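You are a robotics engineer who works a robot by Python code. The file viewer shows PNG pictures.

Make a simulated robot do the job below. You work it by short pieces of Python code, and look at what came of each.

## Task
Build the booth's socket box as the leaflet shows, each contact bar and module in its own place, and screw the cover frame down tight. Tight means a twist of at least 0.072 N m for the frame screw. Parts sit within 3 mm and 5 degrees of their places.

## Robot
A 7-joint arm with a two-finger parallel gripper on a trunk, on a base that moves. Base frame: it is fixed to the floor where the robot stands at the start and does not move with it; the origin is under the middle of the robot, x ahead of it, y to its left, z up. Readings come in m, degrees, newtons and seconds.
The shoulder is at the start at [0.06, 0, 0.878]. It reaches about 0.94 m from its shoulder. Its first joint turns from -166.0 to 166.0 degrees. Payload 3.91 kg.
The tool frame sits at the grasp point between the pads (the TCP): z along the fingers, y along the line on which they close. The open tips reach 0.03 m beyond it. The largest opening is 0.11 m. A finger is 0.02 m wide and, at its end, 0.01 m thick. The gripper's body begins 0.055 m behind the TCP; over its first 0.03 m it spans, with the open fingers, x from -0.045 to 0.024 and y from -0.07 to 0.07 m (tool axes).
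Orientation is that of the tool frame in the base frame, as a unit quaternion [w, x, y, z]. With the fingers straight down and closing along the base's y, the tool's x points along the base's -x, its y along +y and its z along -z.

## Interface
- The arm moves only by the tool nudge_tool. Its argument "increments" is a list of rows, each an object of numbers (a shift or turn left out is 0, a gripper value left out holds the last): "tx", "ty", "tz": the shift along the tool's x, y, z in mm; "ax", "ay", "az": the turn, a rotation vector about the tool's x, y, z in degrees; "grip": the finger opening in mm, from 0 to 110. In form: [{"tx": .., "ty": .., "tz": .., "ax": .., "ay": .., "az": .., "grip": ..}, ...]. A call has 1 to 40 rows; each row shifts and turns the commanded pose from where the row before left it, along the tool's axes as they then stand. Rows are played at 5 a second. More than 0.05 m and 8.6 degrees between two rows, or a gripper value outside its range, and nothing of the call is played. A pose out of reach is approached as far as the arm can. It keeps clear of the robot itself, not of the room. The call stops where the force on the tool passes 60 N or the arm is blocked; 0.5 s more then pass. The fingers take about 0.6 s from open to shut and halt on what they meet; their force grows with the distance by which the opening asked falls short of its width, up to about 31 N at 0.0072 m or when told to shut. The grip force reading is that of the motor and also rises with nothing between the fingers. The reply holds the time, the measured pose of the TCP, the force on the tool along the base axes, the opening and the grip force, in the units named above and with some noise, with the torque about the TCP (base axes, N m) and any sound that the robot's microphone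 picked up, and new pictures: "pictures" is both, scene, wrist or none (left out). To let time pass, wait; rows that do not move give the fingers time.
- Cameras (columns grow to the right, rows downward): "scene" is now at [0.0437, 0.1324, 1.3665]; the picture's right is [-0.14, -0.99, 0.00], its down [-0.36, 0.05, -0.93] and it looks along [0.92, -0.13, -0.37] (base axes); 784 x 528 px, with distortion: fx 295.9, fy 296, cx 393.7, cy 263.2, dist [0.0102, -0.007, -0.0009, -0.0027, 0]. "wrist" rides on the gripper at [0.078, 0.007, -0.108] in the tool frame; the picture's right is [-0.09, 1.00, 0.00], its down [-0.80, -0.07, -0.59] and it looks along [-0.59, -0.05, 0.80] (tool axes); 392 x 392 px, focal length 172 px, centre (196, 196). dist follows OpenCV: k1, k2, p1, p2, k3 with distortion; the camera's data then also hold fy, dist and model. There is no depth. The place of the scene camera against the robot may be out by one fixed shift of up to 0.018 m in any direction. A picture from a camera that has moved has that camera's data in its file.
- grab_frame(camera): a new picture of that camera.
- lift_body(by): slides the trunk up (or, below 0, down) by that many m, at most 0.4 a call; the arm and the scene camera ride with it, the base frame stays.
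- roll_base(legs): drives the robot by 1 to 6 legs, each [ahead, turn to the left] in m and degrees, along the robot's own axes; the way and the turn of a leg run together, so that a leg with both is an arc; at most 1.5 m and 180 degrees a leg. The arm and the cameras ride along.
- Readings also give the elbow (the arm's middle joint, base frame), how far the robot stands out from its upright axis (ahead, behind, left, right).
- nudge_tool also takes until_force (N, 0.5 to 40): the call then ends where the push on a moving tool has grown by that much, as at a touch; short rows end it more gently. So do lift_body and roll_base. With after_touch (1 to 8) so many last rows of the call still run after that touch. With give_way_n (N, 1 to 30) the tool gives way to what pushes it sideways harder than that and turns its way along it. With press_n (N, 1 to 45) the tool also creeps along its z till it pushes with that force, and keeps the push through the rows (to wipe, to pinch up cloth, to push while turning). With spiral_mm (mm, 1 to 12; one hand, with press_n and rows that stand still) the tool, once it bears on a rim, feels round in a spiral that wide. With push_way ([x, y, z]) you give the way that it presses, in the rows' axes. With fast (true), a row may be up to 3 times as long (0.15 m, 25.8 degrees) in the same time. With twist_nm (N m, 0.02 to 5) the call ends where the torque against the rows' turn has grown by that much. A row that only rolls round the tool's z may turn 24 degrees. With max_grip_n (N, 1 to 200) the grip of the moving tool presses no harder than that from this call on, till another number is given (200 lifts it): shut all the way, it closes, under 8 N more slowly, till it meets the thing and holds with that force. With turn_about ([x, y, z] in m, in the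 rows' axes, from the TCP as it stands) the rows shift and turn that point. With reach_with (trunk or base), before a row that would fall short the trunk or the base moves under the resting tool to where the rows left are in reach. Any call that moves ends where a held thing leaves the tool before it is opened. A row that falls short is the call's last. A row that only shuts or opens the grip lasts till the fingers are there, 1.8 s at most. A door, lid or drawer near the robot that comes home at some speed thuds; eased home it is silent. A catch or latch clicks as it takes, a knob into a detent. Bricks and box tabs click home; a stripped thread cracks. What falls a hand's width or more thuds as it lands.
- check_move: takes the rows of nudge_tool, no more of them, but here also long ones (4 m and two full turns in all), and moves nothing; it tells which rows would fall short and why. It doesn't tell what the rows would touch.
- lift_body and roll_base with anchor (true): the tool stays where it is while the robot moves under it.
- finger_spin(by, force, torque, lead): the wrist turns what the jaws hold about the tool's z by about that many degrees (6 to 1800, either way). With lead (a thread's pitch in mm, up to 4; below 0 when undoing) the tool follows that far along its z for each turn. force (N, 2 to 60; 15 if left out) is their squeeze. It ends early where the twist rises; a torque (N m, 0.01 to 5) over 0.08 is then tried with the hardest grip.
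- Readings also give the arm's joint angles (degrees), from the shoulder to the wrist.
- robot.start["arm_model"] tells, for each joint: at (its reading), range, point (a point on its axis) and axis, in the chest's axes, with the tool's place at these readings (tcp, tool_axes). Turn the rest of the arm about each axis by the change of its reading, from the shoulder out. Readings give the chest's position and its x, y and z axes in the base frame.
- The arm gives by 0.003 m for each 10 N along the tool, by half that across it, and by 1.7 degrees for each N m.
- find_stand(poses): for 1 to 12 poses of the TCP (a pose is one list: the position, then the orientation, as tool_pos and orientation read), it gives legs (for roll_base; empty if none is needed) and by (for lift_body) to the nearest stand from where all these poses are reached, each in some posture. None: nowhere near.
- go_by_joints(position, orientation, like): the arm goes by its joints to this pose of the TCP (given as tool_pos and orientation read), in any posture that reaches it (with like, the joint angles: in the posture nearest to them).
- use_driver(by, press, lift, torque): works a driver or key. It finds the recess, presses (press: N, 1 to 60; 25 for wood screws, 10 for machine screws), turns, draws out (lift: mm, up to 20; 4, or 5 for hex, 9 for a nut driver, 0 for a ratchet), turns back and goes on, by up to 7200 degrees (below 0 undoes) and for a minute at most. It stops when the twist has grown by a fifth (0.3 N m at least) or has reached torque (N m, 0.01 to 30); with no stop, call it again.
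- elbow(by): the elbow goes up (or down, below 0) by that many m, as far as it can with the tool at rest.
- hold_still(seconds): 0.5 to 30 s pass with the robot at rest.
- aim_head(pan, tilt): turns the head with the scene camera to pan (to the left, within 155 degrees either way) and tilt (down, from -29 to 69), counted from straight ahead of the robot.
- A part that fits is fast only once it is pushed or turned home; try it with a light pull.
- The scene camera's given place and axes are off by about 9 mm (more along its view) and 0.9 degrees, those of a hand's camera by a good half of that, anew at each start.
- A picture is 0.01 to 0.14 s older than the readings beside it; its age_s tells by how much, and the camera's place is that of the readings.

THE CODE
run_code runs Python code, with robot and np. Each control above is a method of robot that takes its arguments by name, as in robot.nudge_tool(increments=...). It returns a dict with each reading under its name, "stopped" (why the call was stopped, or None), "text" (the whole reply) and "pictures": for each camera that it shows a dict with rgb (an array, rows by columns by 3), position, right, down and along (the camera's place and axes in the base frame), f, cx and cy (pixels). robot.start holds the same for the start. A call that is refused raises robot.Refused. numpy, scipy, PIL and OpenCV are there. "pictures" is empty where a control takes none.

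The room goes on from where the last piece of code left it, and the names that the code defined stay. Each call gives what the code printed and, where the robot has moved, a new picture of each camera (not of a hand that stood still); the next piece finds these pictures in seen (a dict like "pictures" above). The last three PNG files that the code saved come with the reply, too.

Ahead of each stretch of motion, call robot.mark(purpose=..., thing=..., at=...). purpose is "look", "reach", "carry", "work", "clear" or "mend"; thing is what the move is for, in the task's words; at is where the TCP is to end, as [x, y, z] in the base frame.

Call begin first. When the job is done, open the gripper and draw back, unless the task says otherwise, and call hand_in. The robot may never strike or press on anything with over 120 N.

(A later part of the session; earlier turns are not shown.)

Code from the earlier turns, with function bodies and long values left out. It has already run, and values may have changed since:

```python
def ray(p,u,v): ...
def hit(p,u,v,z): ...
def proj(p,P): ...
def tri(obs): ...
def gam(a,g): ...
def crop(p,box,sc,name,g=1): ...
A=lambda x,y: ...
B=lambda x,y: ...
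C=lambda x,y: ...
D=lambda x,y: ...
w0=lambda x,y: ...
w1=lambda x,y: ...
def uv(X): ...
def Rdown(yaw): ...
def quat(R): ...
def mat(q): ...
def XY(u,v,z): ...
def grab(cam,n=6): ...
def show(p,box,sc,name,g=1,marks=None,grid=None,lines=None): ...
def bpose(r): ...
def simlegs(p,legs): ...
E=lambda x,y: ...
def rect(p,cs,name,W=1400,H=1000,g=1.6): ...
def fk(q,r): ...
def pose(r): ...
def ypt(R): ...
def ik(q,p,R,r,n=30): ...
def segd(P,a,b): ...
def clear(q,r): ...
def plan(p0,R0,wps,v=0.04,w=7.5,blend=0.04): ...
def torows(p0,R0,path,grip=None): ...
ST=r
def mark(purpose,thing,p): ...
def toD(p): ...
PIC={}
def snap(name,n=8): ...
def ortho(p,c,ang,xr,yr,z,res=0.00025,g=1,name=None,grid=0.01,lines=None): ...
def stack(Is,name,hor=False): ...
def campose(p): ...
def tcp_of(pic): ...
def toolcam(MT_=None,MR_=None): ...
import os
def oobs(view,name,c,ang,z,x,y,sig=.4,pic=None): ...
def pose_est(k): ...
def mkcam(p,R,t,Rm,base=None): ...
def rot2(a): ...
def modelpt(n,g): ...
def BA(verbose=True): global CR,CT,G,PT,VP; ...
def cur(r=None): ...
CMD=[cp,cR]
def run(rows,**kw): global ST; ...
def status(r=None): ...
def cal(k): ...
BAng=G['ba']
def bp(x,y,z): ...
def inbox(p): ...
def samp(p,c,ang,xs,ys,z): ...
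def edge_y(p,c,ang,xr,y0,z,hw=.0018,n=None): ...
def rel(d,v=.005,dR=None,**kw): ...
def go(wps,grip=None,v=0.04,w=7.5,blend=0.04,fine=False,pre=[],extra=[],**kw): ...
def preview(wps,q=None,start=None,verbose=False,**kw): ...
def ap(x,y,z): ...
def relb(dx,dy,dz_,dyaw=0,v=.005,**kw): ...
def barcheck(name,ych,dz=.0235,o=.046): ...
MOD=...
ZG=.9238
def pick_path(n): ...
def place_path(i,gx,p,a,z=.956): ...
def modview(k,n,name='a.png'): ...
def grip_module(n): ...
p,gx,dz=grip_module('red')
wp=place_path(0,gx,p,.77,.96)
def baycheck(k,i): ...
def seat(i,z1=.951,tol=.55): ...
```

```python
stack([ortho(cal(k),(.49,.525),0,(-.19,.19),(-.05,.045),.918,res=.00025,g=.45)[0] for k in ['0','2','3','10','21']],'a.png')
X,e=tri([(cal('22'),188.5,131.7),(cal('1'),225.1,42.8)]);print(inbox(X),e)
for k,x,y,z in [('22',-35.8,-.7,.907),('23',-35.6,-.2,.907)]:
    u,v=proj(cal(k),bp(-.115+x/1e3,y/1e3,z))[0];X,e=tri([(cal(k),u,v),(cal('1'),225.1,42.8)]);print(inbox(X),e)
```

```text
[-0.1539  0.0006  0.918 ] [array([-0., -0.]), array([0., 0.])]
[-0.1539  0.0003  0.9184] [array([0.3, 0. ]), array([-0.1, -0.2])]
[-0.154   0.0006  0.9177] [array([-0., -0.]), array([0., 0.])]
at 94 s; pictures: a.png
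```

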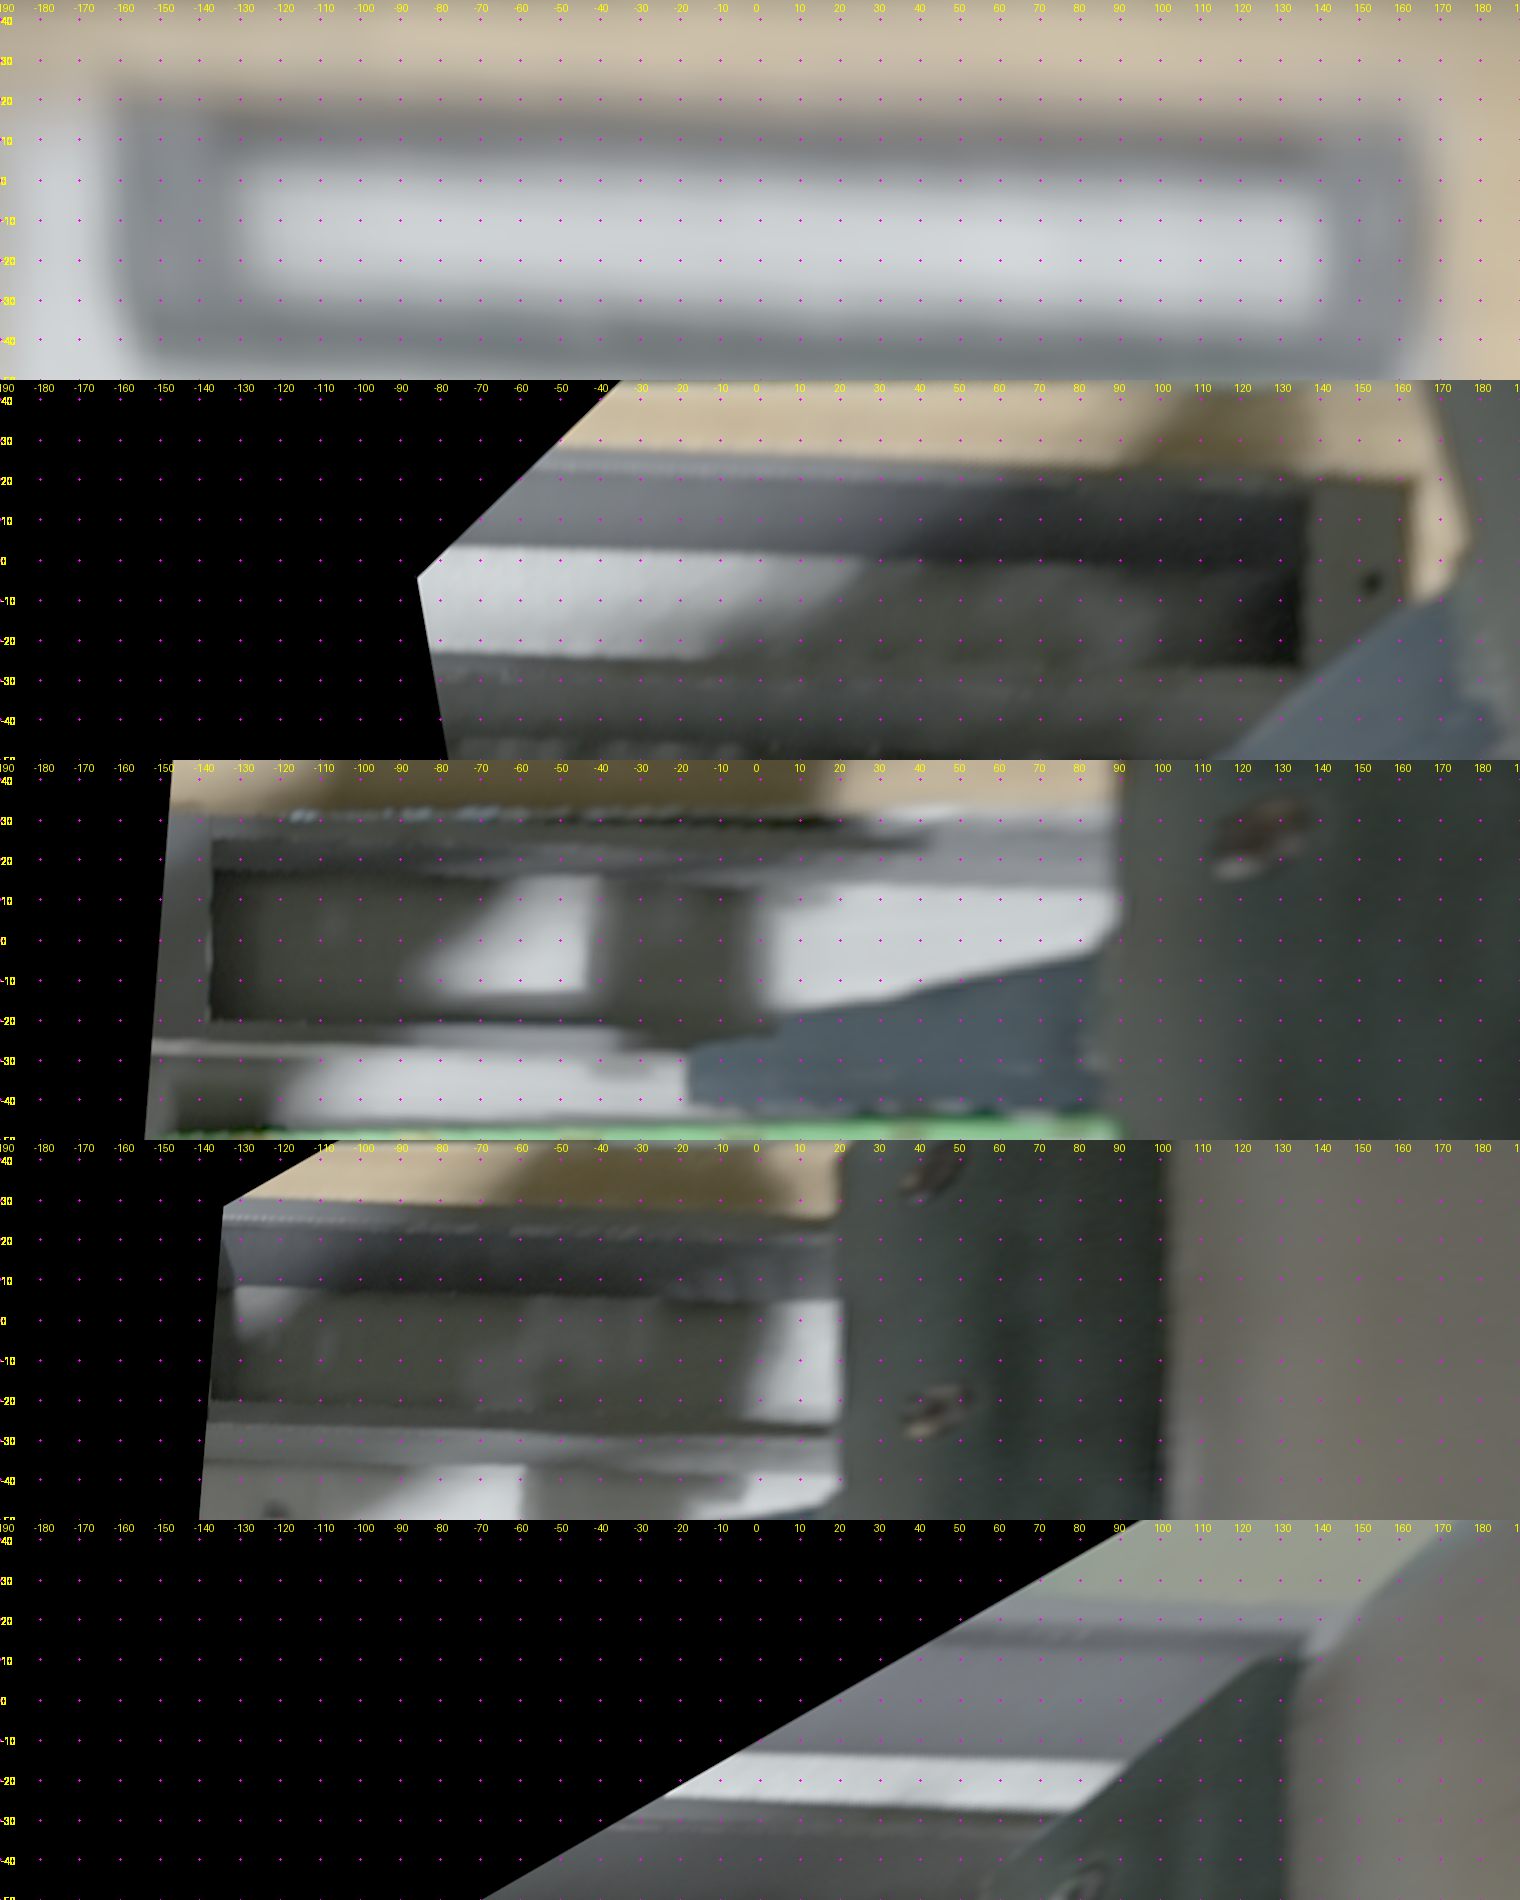

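```python
mark('clear','red switch module',bp(-.115,0,.985))
run([{'tz':2},{'tz':1.5},{'grip':62}])
def pick_path(n):
    u,v,a=MOD[n];p=CMD[0];y=ypt(CMD[1])[0]
    wp=[([p[0],p[1],.985],Rdown(y))]
    if u<.6 : wp.append(([.665,.32,.995],Rdown((a+y)/2 if abs(a-y)<30 else y+(a-y)*.35)))
    elif p[0]<.66: wp.append(([.66,.25,.99],Rdown((a+y)/2)))
    wp+=[([u,v,.975],Rdown(a)),([u,v-.0003,ZG],Rdown(a))]
    return wp
def fetch(n,i,label):
    global gx,dz
    wp=pick_path(n);q=preview(wp)
    mark('reach',label,wp[-1][0])
    go(wp,blend=.03,v=.035)
    snap('g'+n);modview('g'+n,n,'b.png')
    assert not ST['stopped'] and np.linalg.norm(ST['ft_force'])<4
    p,gx,dz=grip_module(n)
    wp=place_path(i,gx,p,MOD[n][2],.968);preview(wp)
    mark('carry',label,bp((i-2.5)*.046,0,.9405))
    go(wp,v=.03,blend=.03)
    baycheck('h'+n,i)
fetch('black',1,'black module with the yellow button')
```

```text
t 95.0 p [0.6413 0.1296 0.9397] ypt [11.61 -0.08 -0.15] F [0.9 0.5 0. ] T [ 0.01 -0.02  0.  ] w 0.0621 0.1 stop None
   q [19.9, 46.4, -45.1, 115.7, 51.9, 40.6, -19.7] chest 1.1519 clear [0.219 0.103 0.125 0.048] cmd err [-0.5  0.1  0.1] [-0.19 -0.08 -0.15]
11 rows; min clear [0.123 0.112 0.126 0.05 ] q [  9.  65. -47.  77.  51.  59.  24.] elbow [0.353 0.215 1.287] margin [145.  53.  97.  31. 113.  53. 147.]
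t 97.9 p [0.624  0.3728 0.9237] ypt [ 0.62 -0.1   0.2 ] F [1.  0.2 0.3] T [-0.   -0.03  0.01] w 0.0621 0.0 stop None
   q [9.4, 65.1, -46.8, 77.7, 50.8, 58.8, 24.1] chest 1.152 clear [0.124 0.12  0.217 0.227] cmd err [-0.3 -0.5 -0.1] [-0.15 -0.1   0.2 ]
t 98.9 p [0.6235 0.3727 0.9225] ypt [ 0.64 -0.18  0.15] F [ 0.2 -0.1  0.6] T [-0.02  0.02  0.03] w 0.048 30.5 stop None
   q [9.4, 65.2, -46.7, 77.6, 50.8, 58.9, 24.2] chest 1.152 clear [0.123 0.12  0.218 0.228] cmd err [-0.8 -0.6 -1.3] [-0.13 -0.18  0.15]
    {'mean force': [-0.04, -0.19, 0.32]}
grip offset [-0.8213 -0.9047] dz 0.01549208865336027
10 rows; min clear [0.131 0.126 0.167 0.091] q [ 22.  48. -48. 107.  48.  48. -16.] elbow [0.408 0.134 1.389] margin [142.  54.  97.  40. 114.  53. 147.]
t 102.0 p [0.6846 0.139  0.9675] ypt [12.01  0.05 -0.07] F [ 0.4  0.  -0.4] T [-0.01 -0.03  0.02] w 0.048 30.9 stop None
   q [22.5, 47.3, -47.2, 107.2, 47.1, 47.3, -16.2] chest 1.1514 clear [0.218 0.134 0.169 0.092] cmd err [-0.9 -0.2 -0.5] [ 0.21  0.05 -0.07]
tcp-bay [ -0.396    0.2809 967.4605]
at 102 s; pictures: scene, wrist, b.png, a.png
```

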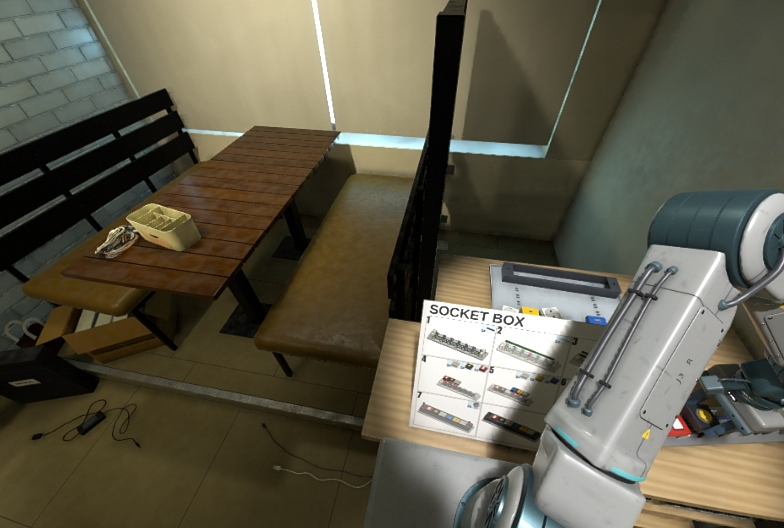

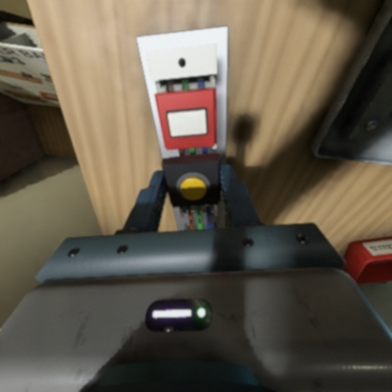

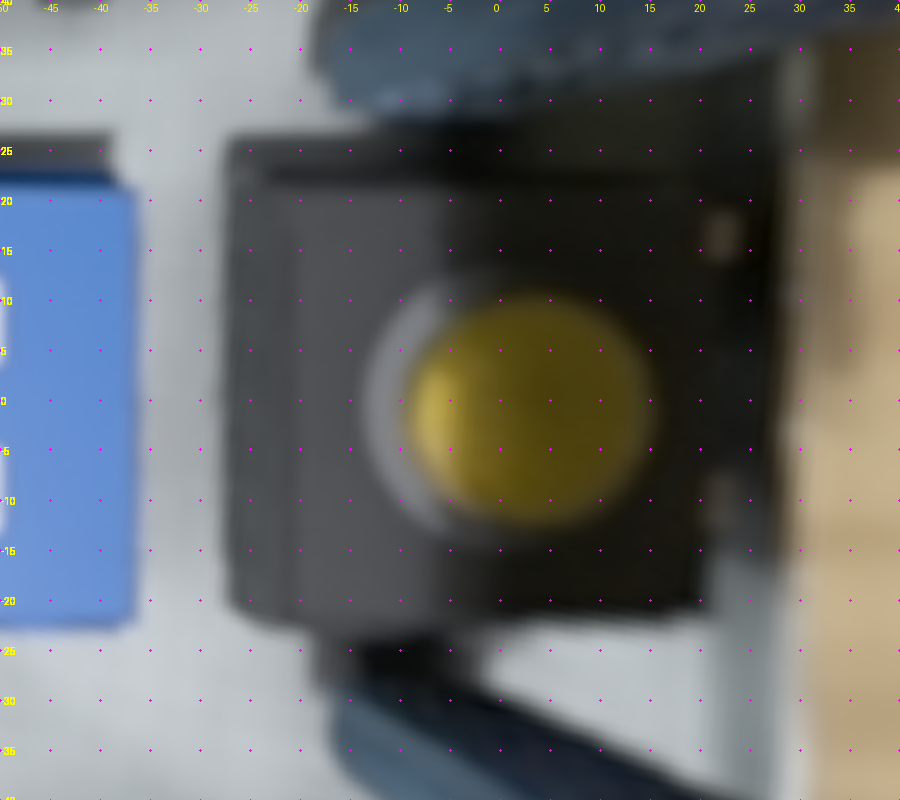

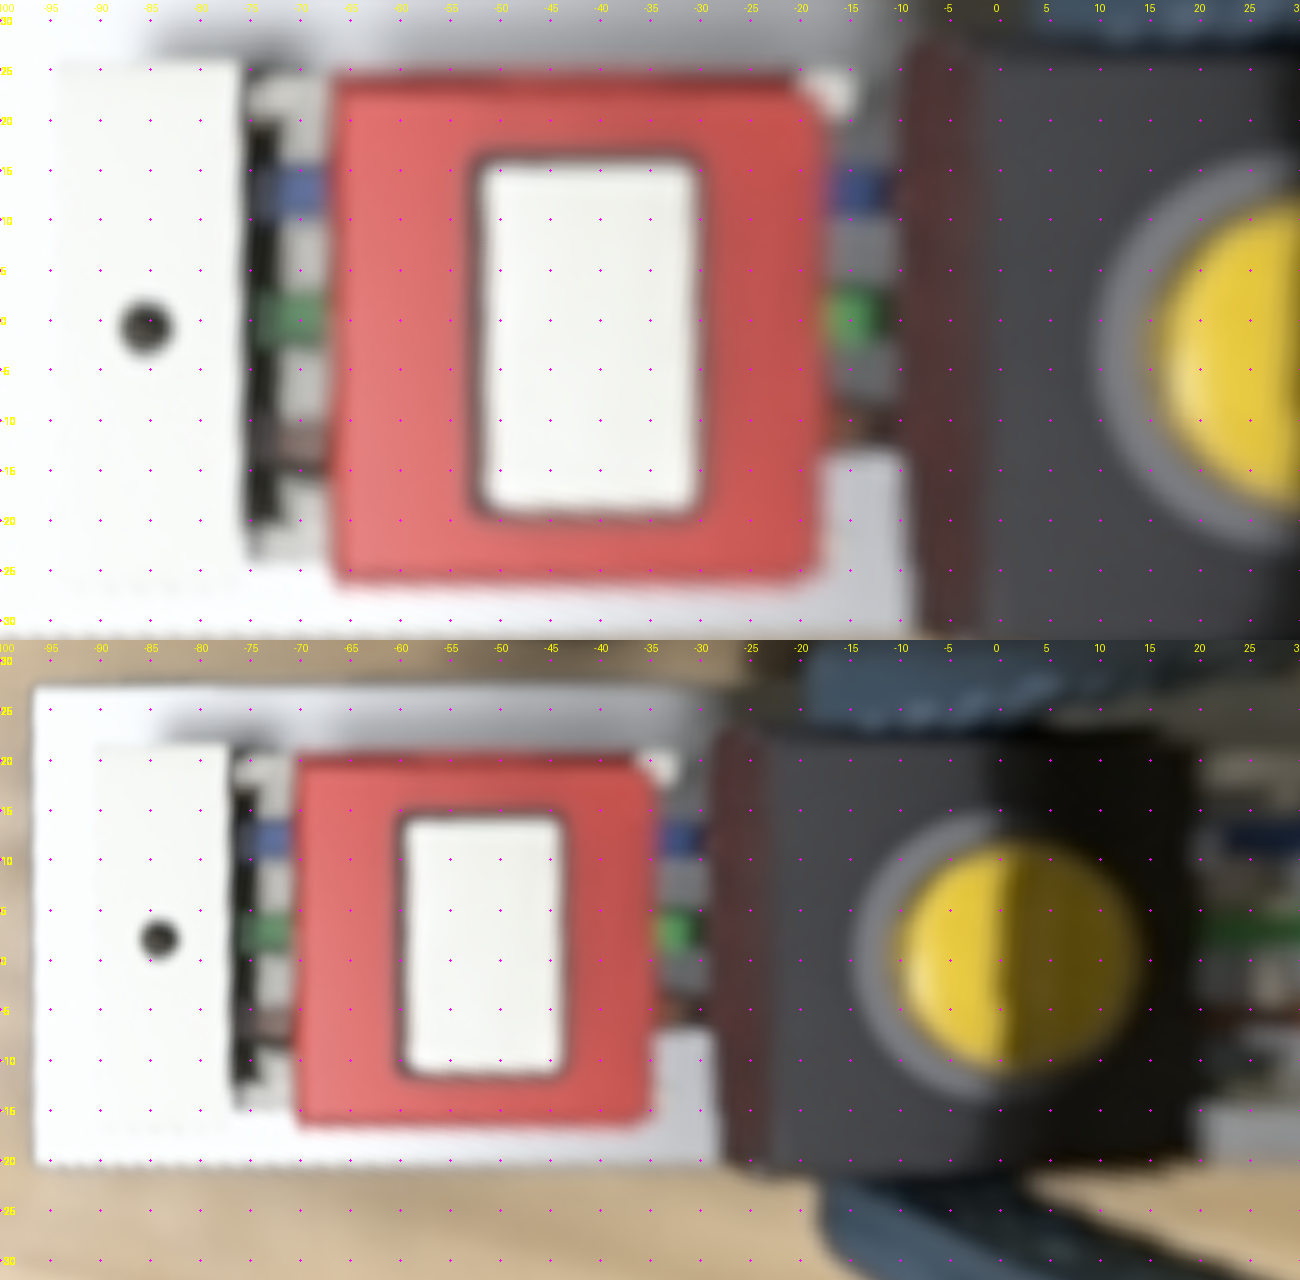

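```python
gx=-.0005;dz=.0163
def seat(i,z1=.956,tol=.55):
    x=(i-2.5)*.046
    e=(inbox(cur()[0])-[x+gx,0,0])*1e3
    dy=BAng-ypt(cur()[1])[0]
    relb(-e[0]+.2,-e[1]+.1,(z1-CMD[0][2])*1e3,dy*.4,until_force=5)
    e=(inbox(cur()[0])-[x+gx,0,0])*1e3;print('err',e)
    if ST['stopped']:return
    if np.abs(e[:2]-[.15,.1]).max()>tol:
        relb(-(e[0]-.15)*.8,-(e[1]-.1)*.8,-1.5,until_force=5)
        e=(inbox(cur()[0])-[x+gx,0,0])*1e3;print('err',e)
    relb(0,0,(.936-CMD[0][2])*1e3,v=.003,until_force=8)
    print('err',(inbox(cur()[0])-[x+gx,0,dz])*1e3)
seat(1)
baycheck('p1',1)
```

```text
t 103.3 p [0.6857 0.1391 0.9551] ypt [11.9   0.09 -0.06] F [ 0.1 -0.  -0.2] T [-0.02 -0.    0.  ] w 0.048 30.9 stop None
   q [22.8, 49.0, -46.9, 107.2, 49.3, 46.5, -17.8] chest 1.1523 clear [0.212 0.126 0.17  0.092] cmd err [-0.7 -0.1 -0.9] [ 0.24  0.09 -0.06]
err [  0.4012   0.1578 955.1463]
t 105.6 p [0.685  0.1385 0.9398] ypt [11.53 -0.07  0.04] F [-1.6 -0.5  1.3] T [ 0.05 -0.01 -0.01] w 0.048 30.8 stop stopped in row 9: the force on the tool changed by as much as was asked; the commanded pose now lies on the row's line, as far along as the tool got
   q [24.0, 50.3, -45.3, 107.2, 50.6, 45.2, -18.4] chest 1.1522 clear [0.207 0.119 0.17  0.092] cmd err [-1.4 -0.7  3.8] [-0.12 -0.07  0.04]
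    {'stopped in row 9': "the force on the tool changed by as much as was asked; the commanded pose now lies on the row's line, as far along as the tool got"}
err [ -0.4137  -0.2764 923.5255]
tcp-bay [ -0.4137  -0.2764 939.8255]
at 106 s; pictures: scene, wrist, a.png
```

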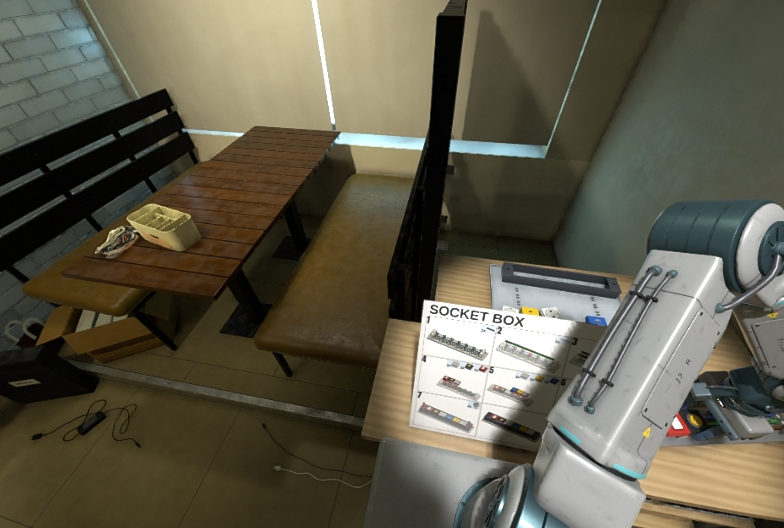

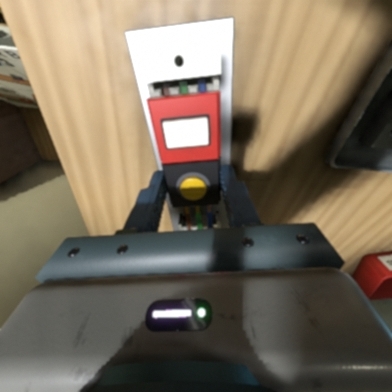

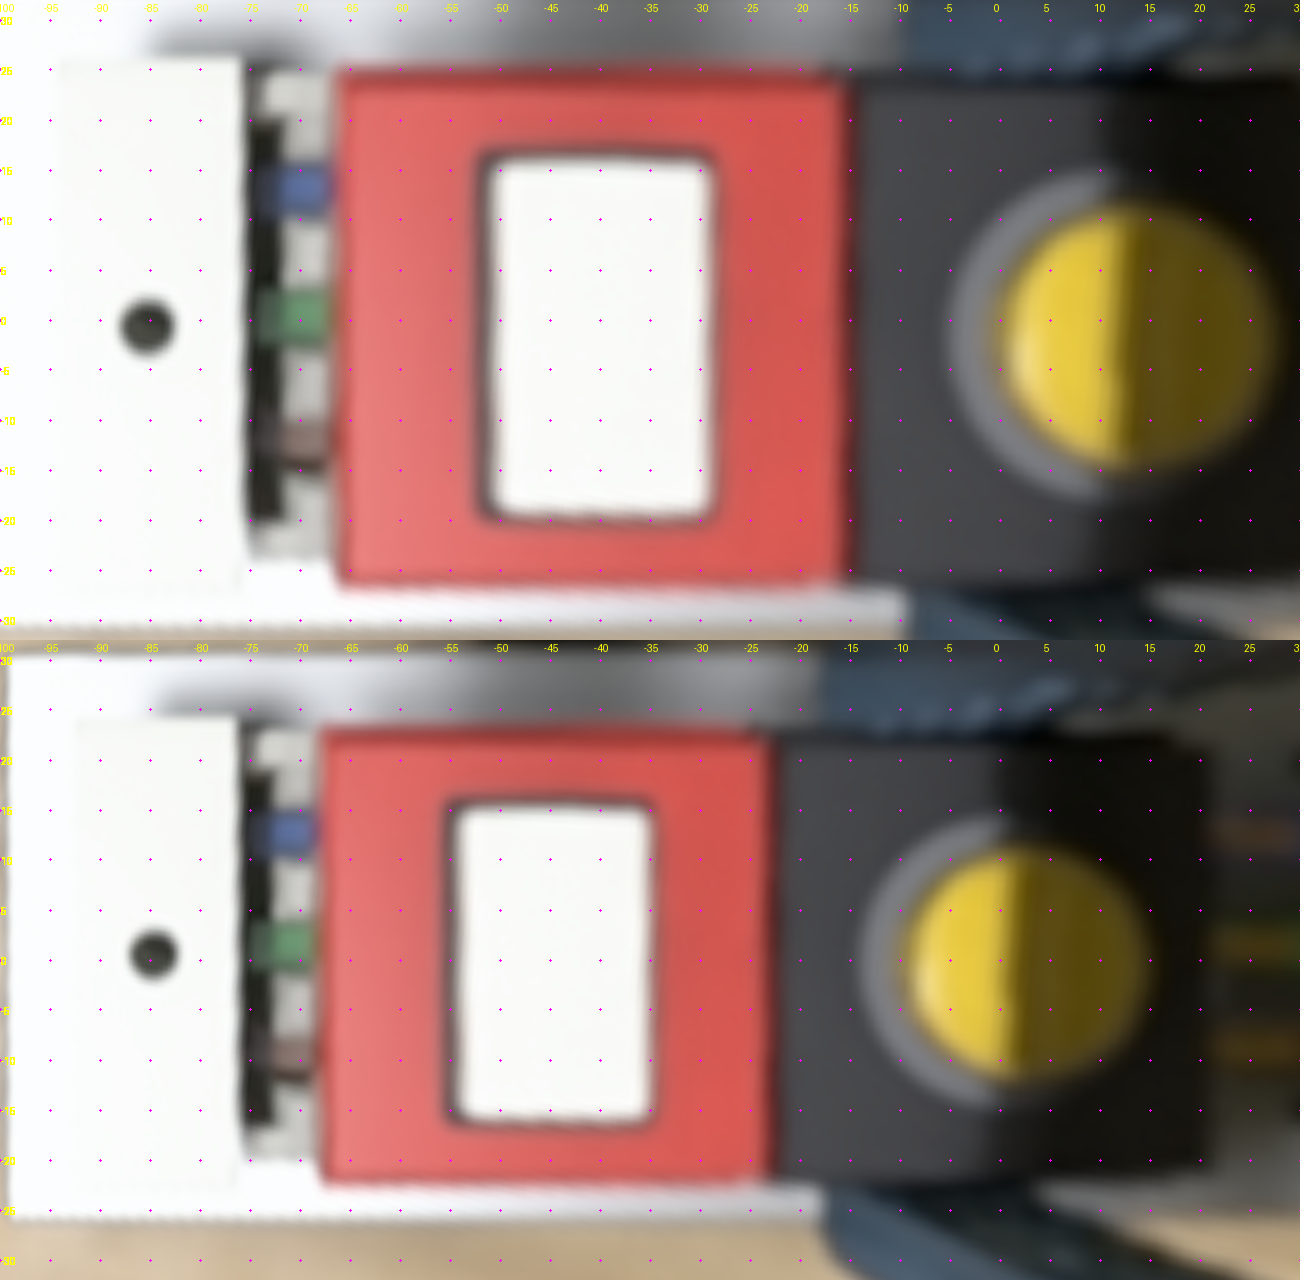

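```python
wp=pick_path('whiteB');q=preview(wp,verbose=True)
```

```text
[0.6855 0.1387 0.955 ] [ 23.  49. -47. 107.  49.  47. -17.] 0.0 [0.213 0.127 0.17  0.093] [0.413 0.137 1.382]
[0.6856 0.1448 0.9798] [ 21.  47. -49. 106.  47.  49. -15.] 0.0 [0.22  0.139 0.17  0.094] [0.402 0.133 1.393]
[0.6819 0.1771 0.9871] [ 18.  48. -50. 103.  46.  52.  -8.] 0.0 [0.212 0.132 0.167 0.09 ] [0.391 0.144 1.387]
[0.6775 0.2147 0.9892] [ 16.  50. -50.  98.  47.  55.  -1.] 0.0 [0.201 0.126 0.166 0.097] [0.381 0.157 1.375]
[0.673  0.2523 0.9913] [ 14.  53. -51.  93.  47.  58.   6.] 0.0 [0.189 0.126 0.172 0.115] [0.374 0.169 1.362]
[0.6681 0.2894 0.9933] [ 13.  55. -51.  87.  47.  60.  13.] 0.0 [0.176 0.131 0.185 0.139] [0.369 0.18  1.348]
[0.6518 0.3152 0.9938] [ 10.  57. -51.  85.  47.  62.  18.] 0.0 [0.17  0.136 0.189 0.156] [0.357 0.187 1.342]
[0.62   0.3257 0.9923] [  6.  56. -52.  88.  48.  60.  22.] 0.0 [0.173 0.139 0.175 0.158] [0.333 0.189 1.348]
[0.5825 0.3304 0.99  ] [  1.  54. -52.  93.  48.  58.  24.] 0.0 [0.179 0.141 0.16  0.163] [0.304 0.188 1.357]
[0.5449 0.3351 0.9878] [ -4.  53. -52.  96.  49.  57.  28.] 0.0 [0.185 0.143 0.153 0.169] [0.277 0.185 1.364]
[0.5073 0.3399 0.9855] [ -9.  52. -53. 100.  49.  55.  31.] 0.0 [0.19  0.145 0.154 0.176] [0.25 0.18 1.37]
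[0.4698 0.3446 0.9833] [-14.  51. -53. 102.  50.  54.  36.] 0.0 [0.195 0.146 0.159 0.182] [0.224 0.174 1.374]
[0.4322 0.3494 0.981 ] [-19.  50. -53. 104.  51.  53.  40.] 0.0 [0.199 0.147 0.163 0.189] [0.199 0.167 1.377]
[0.3947 0.3541 0.9788] [-23.  50. -54. 105.  51.  52.  45.] 0.0 [0.203 0.146 0.168 0.195] [0.175 0.16  1.378]
[0.3571 0.3588 0.9765] [-28.  50. -54. 106.  52.  52.  50.] 0.0 [0.207 0.146 0.173 0.202] [0.152 0.151 1.378]
[0.3337 0.3617 0.9609] [-30.  52. -53. 106.  54.  51.  52.] 0.0 [0.202 0.138 0.175 0.21 ] [0.138 0.151 1.37 ]
[0.332  0.3618 0.9367] [-29.  54. -50. 106.  56.  49.  51.] 0.0 [0.191 0.127 0.175 0.22 ] [0.139 0.161 1.357]
[0.332  0.3617 0.9238] [-28.  55. -49. 106.  57.  47.  50.] 0.0 [0.185 0.122 0.176 0.226] [0.14  0.166 1.35 ]
18 rows; min clear [0.17  0.122 0.153 0.09 ] q [-28.  55. -49. 106.  57.  47.  50.] elbow [0.14  0.166 1.35 ] margin [134.  61.  93.  40. 107.  53. 120.]
at 106 s; pictures: none, as the robot has not moved
```

```python
mark('clear','black module with the yellow button',bp(-.069,0,.985))
run([{'grip':58}])
wp=pick_path('whiteB');wp[-1]=([.332,.362,.953],Rdown(-11))
mark('reach','white socket module',[.332,.362,ZG])
go(wp,blend=.03,v=.04)
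snap('24');modview('24','whiteB')
show(PIC['24'],(0,0,392,250),4,'b.png',.7,grid=20)
```

```text
t 106.2 p [0.6858 0.1385 0.9398] ypt [11.59 -0.1   0.04] F [-0.8 -1.3 -0.1] T [-0.01  0.01  0.02] w 0.0581 0.1 stop None
   q [24.1, 50.4, -45.2, 107.0, 50.6, 45.3, -18.4] chest 1.1523 clear [0.207 0.119 0.171 0.093] cmd err [-0.6 -0.7  0.6] [-0.07 -0.1   0.04]
    {'mean force': [0.16, 0.18, 0.21]}
t 110.0 p [0.3317 0.362  0.9534] ypt [-11.15   0.15   0.04] F [-0.4  0.4 -0.2] T [ 0.01 -0.03  0.02] w 0.0581 0.3 stop None
   q [-29.8, 52.2, -51.7, 106.6, 54.1, 49.7, 52.0] chest 1.1523 clear [0.2   0.134 0.175 0.213] cmd err [-0.3 -0.   0.4] [-0.15  0.15  0.04]
at 110 s; pictures: scene, wrist, a.png, b.png
```

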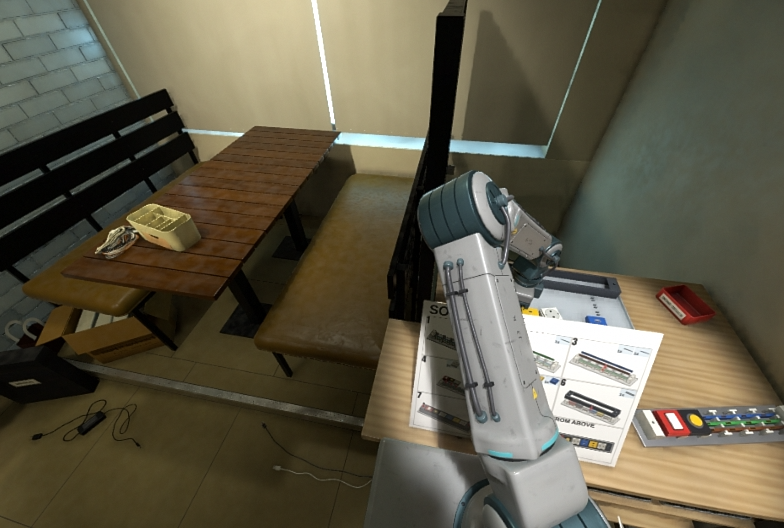

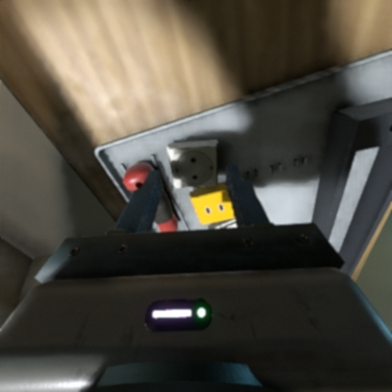

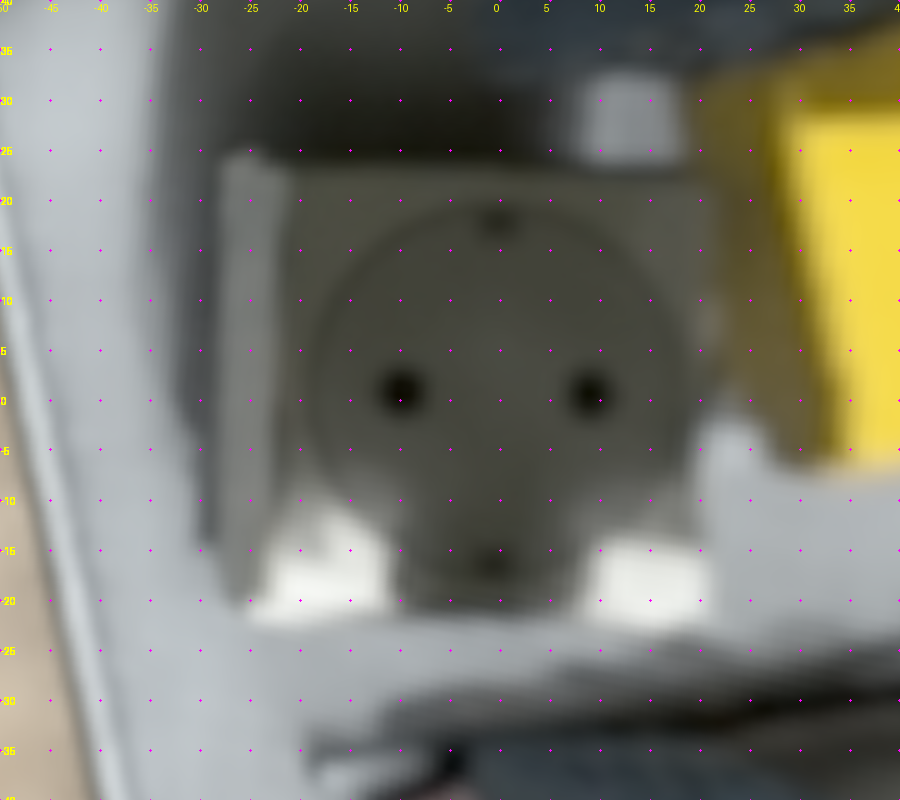

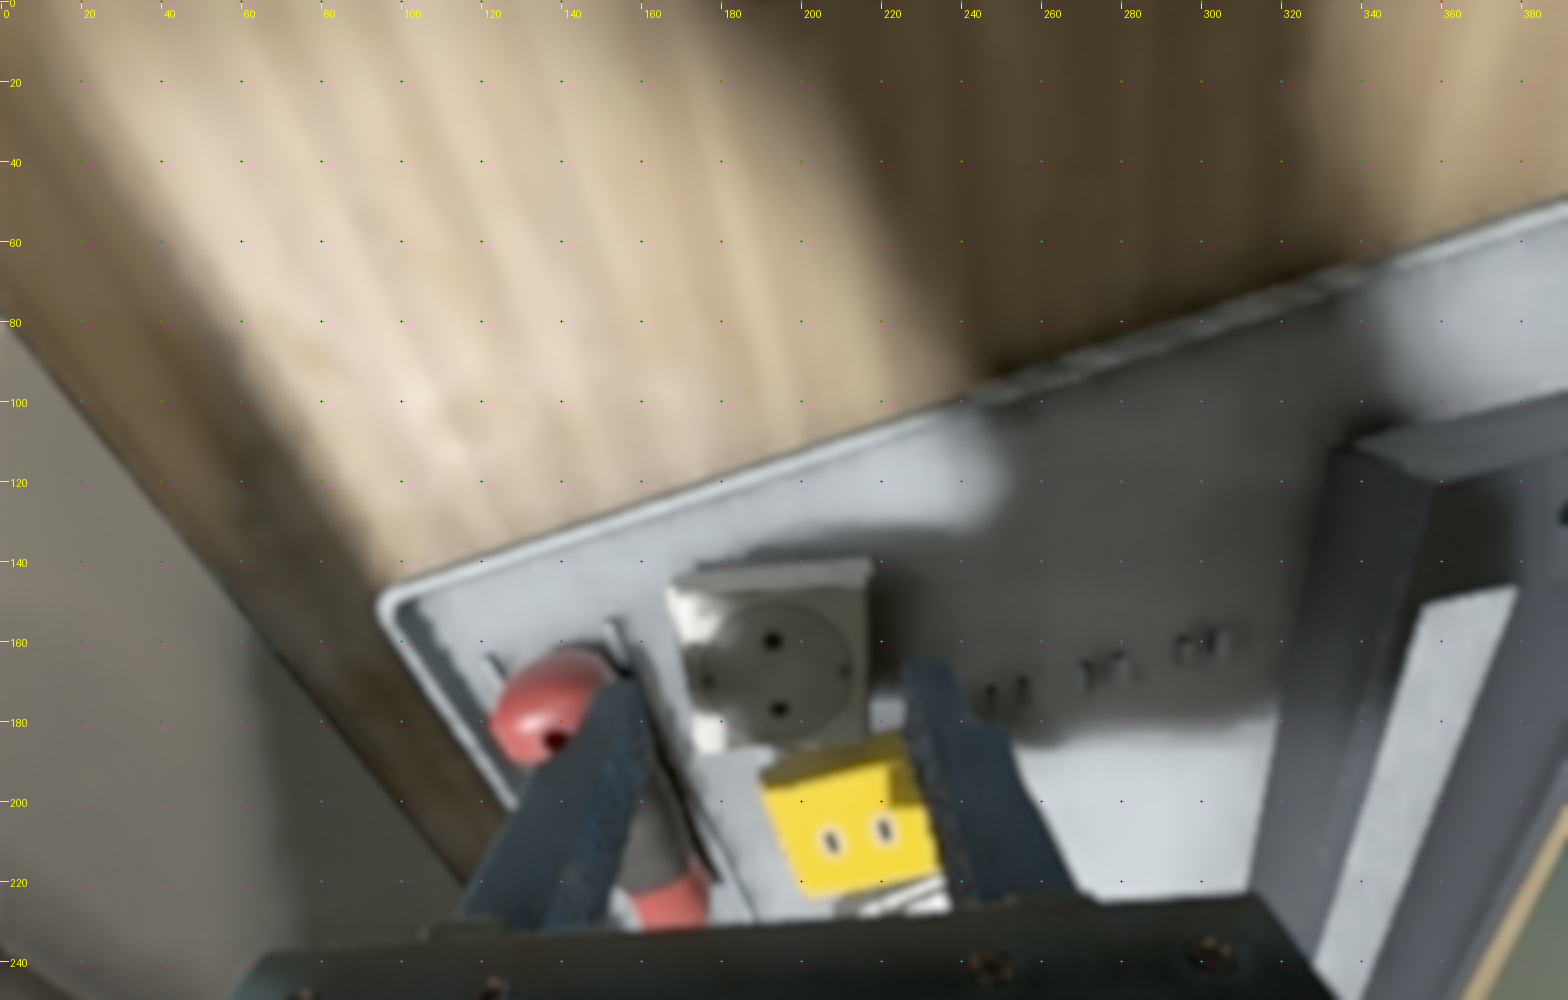

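```python
c=np.array([.332,.362])+rot2(-11)@[-.0005,.0008];MOD['whiteB']=(c[0],c[1],-11.6)
go([([c[0],c[1]+.0005,ZG],Rdown(-11.5))],v=.015)
assert np.linalg.norm(ST['ft_force'])<4
p,gx,dz=grip_module('whiteB')
wp=place_path(2,gx,p,-11.5,.968);preview(wp)
mark('carry','white socket module',bp(-.023,0,.9405))
go(wp,v=.035,blend=.03)
baycheck('hwB',2)
```

```text
t 111.3 p [0.3312 0.3625 0.9251] ypt [-11.63   0.09   0.17] F [ 0.4 -1.2  0.4] T [0.04 0.01 0.01] w 0.0581 0.1 stop None
   q [-28.0, 54.8, -48.8, 106.2, 56.8, 47.1, 50.9] chest 1.1523 clear [0.186 0.122 0.177 0.228] cmd err [-0.5 -0.9  1.3] [-0.13  0.09  0.17]
t 112.3 p [0.3309 0.3625 0.925 ] ypt [-11.64   0.09   0.08] F [ 0.7 -0.4  0. ] T [0.01 0.01 0.  ] w 0.0481 30.8 stop None
   q [-28.0, 54.8, -48.8, 106.2, 56.7, 47.2, 51.0] chest 1.1523 clear [0.186 0.122 0.177 0.228] cmd err [-0.8 -0.9  1.2] [-0.14  0.09  0.08]
    {'mean force': [0.28, -0.16, 0.1]}
grip offset [-0.6639 -0.5116] dz 0.01797716132099436
17 rows; min clear [0.165 0.129 0.158 0.123] q [ 27.  52. -47.  97.  47.  52. -15.] elbow [0.437 0.137 1.366] margin [134.  61.  94.  41. 109.  53. 119.]
t 116.8 p [0.7298 0.1482 0.9679] ypt [11.78 -0.1   0.03] F [-0.  -0.1 -0.1] T [-0.03  0.02  0.  ] w 0.0481 31.1 stop None
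   q [27.1, 51.9, -47.0, 97.7, 46.9, 52.2, -15.1] chest 1.1537 clear [0.205 0.147 0.214 0.137] cmd err [-0.9 -0.3 -0.1] [-0.03 -0.1   0.03]
tcp-bay [ -0.4145   0.2077 967.9433]
at 117 s; pictures: scene, wrist, a.png
```

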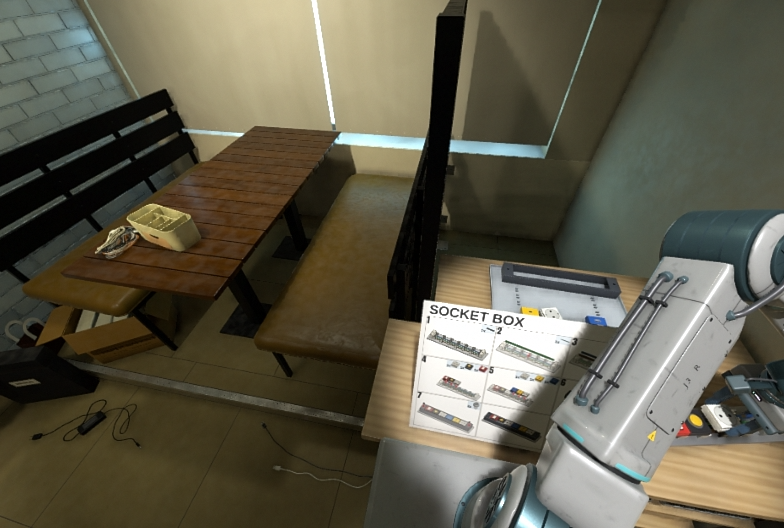

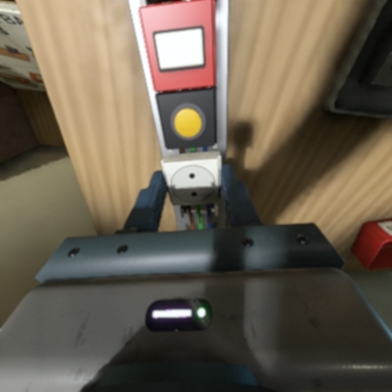

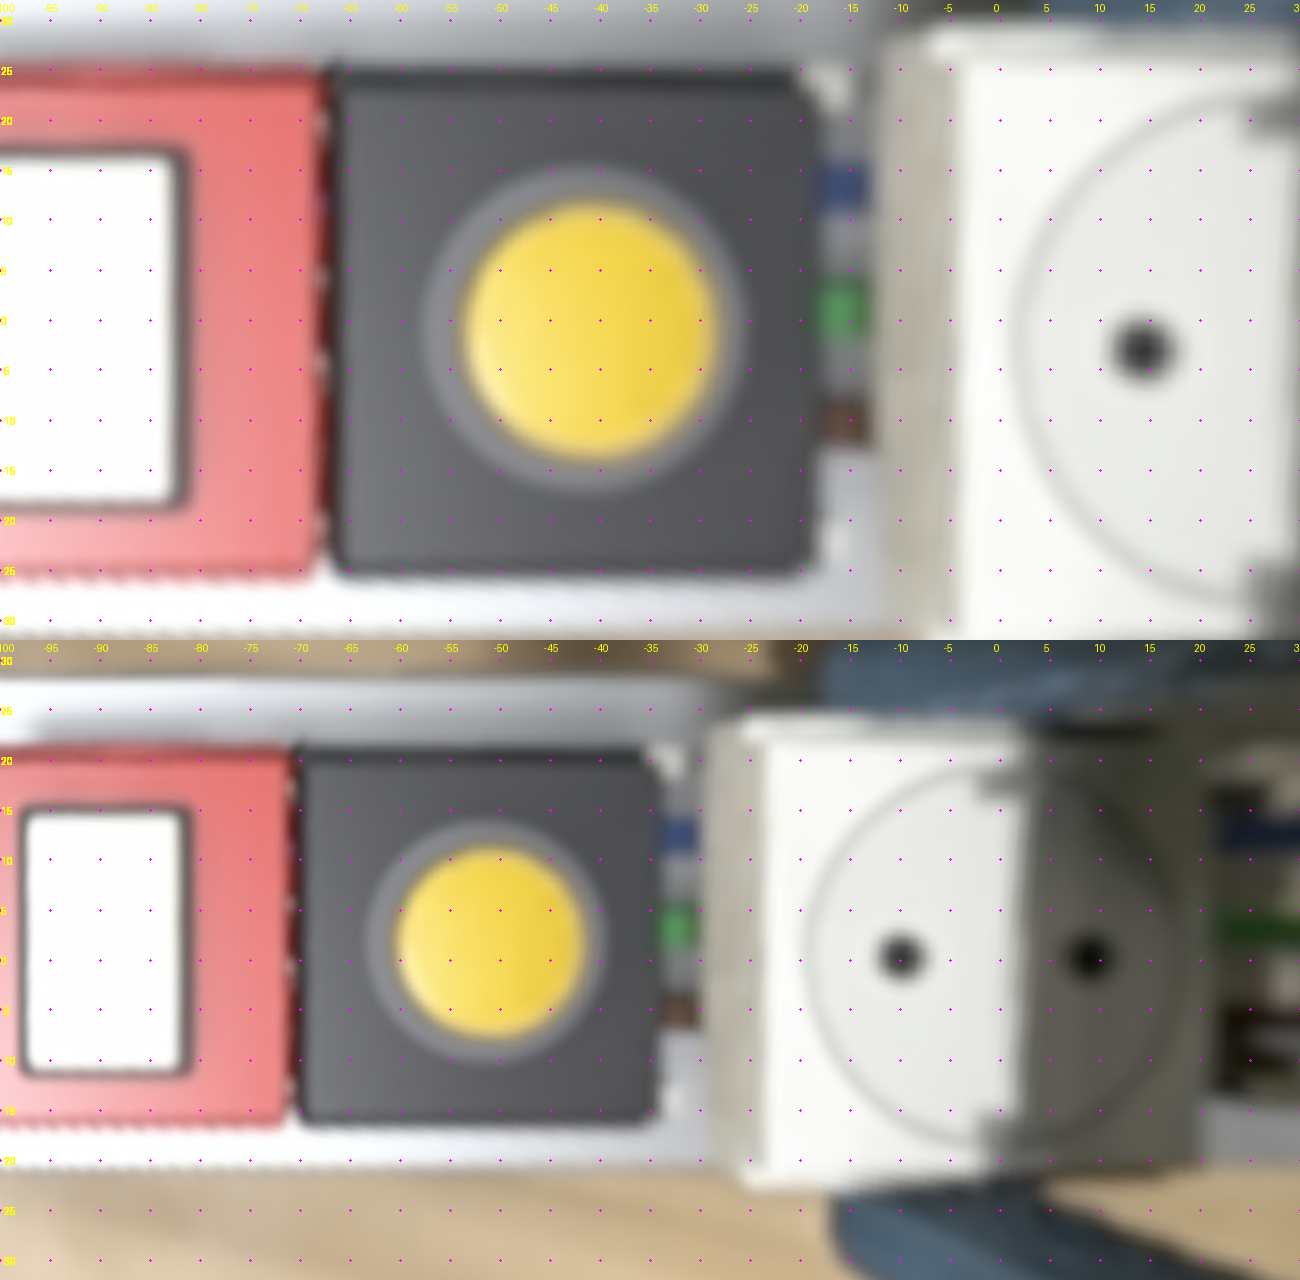

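```python
def finish(i,label,op=60):
    seat(i,z1=.94+dz);baycheck('p%d'%i,i);os.replace('a.png','c.png')
    top=cur()[0][2]-dz;assert .9225<top<.9255,top
    mark('clear',label,bp((i-2.5)*.046,0,.985))
    run([{'grip':op}])
finish(2,'white socket module')
fetch('blue',3,'blue USB module')
```

```text
t 117.9 p [0.7301 0.148  0.9591] ypt [11.7  -0.08  0.11] F [-0.3  0.8  0.2] T [ 0.01 -0.01  0.  ] w 0.0481 30.4 stop None
   q [27.6, 52.6, -46.3, 97.7, 47.6, 51.4, -15.4] chest 1.1537 clear [0.202 0.143 0.215 0.137] cmd err [-1.2 -0.5  1.1] [-0.06 -0.08  0.11]
err [ -0.211   -0.0619 959.0575]
t 120.5 p [0.7311 0.1488 0.9423] ypt [11.73 -0.01  0.08] F [-0.4 -0.3  0.3] T [ 0.   -0.02  0.04] w 0.0481 31.3 stop stopped in row 10: the force on the tool changed by as much as was asked; the commanded pose now lies on the row's line, as far along as the tool got
   q [28.5, 54.1, -44.8, 97.6, 48.6, 49.7, -16.1] chest 1.1536 clear [0.195 0.134 0.215 0.137] cmd err [-0.3  0.3  6.3] [-0.02 -0.01  0.08]
    {'stopped in row 10': "the force on the tool changed by as much as was asked; the commanded pose now lies on the row's line, as far along as the tool got"}
err [  0.929    0.548  924.3135]
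tcp-bay [  0.929    0.548  942.2906]
t 121.0 p [0.7312 0.1488 0.9422] ypt [11.72 -0.02  0.08] F [ 0.5 -0.4  0. ] T [0.02 0.   0.01] w 0.0602 0.0 stop None
   q [28.5, 54.1, -44.8, 97.6, 48.6, 49.7, -16.1] chest 1.1537 clear [0.195 0.134 0.215 0.138] cmd err [-0.1  0.3  0.1] [-0.03 -0.02  0.08]
    {'mean force': [0.09, -0.02, 0.29]}
12 rows; min clear [0.141 0.13  0.189 0.121] q [  2.  62. -46.  86.  51.  55.  25.] elbow [0.31  0.214 1.311] margin [136.  56.  98.  50. 113.  54. 145.]
t 124.0 p [0.5643 0.3733 0.9225] ypt [ 0.61  0.13 -0.31] F [-0.3  0.   0.4] T [-0.01 -0.04  0.  ] w 0.0602 0.1 stop None
   q [2.6, 61.6, -45.6, 86.0, 50.1, 54.6, 26.5] chest 1.1538 clear [0.141 0.13  0.197 0.227] cmd err [-1.2  0.8 -1.3] [-0.16  0.13 -0.31]
t 125.2 p [0.5643 0.3724 0.9232] ypt [ 0.67  0.09 -0.14] F [ 0.1 -0.1  0. ] T [-0.04 -0.    0.02] w 0.0481 31.1 stop None
   q [2.7, 61.4, -45.5, 86.2, 50.2, 54.4, 26.2] chest 1.1538 clear [0.142 0.13  0.196 0.226] cmd err [-1.2 -0.1 -0.6] [-0.1   0.09 -0.14]
    {'mean force': [0.18, 0.29, 0.18]}
grip offset [-1.1592 -0.3549] dz 0.016227151701211917
12 rows; min clear [0.149 0.134 0.192 0.145] q [ 32.  56. -46.  87.  45.  57. -12.] elbow [0.468 0.134 1.344] margin [132.  58.  99.  60. 115.  54. 145.]
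t 128.6 p [0.7753 0.1573 0.9689] ypt [11.49 -0.12 -0.05] F [ 0.3 -0.  -0.7] T [-0.02 -0.03 -0.01] w 0.0481 31.9 stop None
   q [32.1, 56.3, -46.3, 87.1, 45.9, 57.0, -12.5] chest 1.1544 clear [0.191 0.156 0.261 0.183] cmd err [ 0.1 -0.4  0.8] [-0.31 -0.12 -0.05]
tcp-bay [  0.4954  -0.0698 968.8502]
at 129 s; pictures: scene, wrist, c.png, b.png, a.png
```

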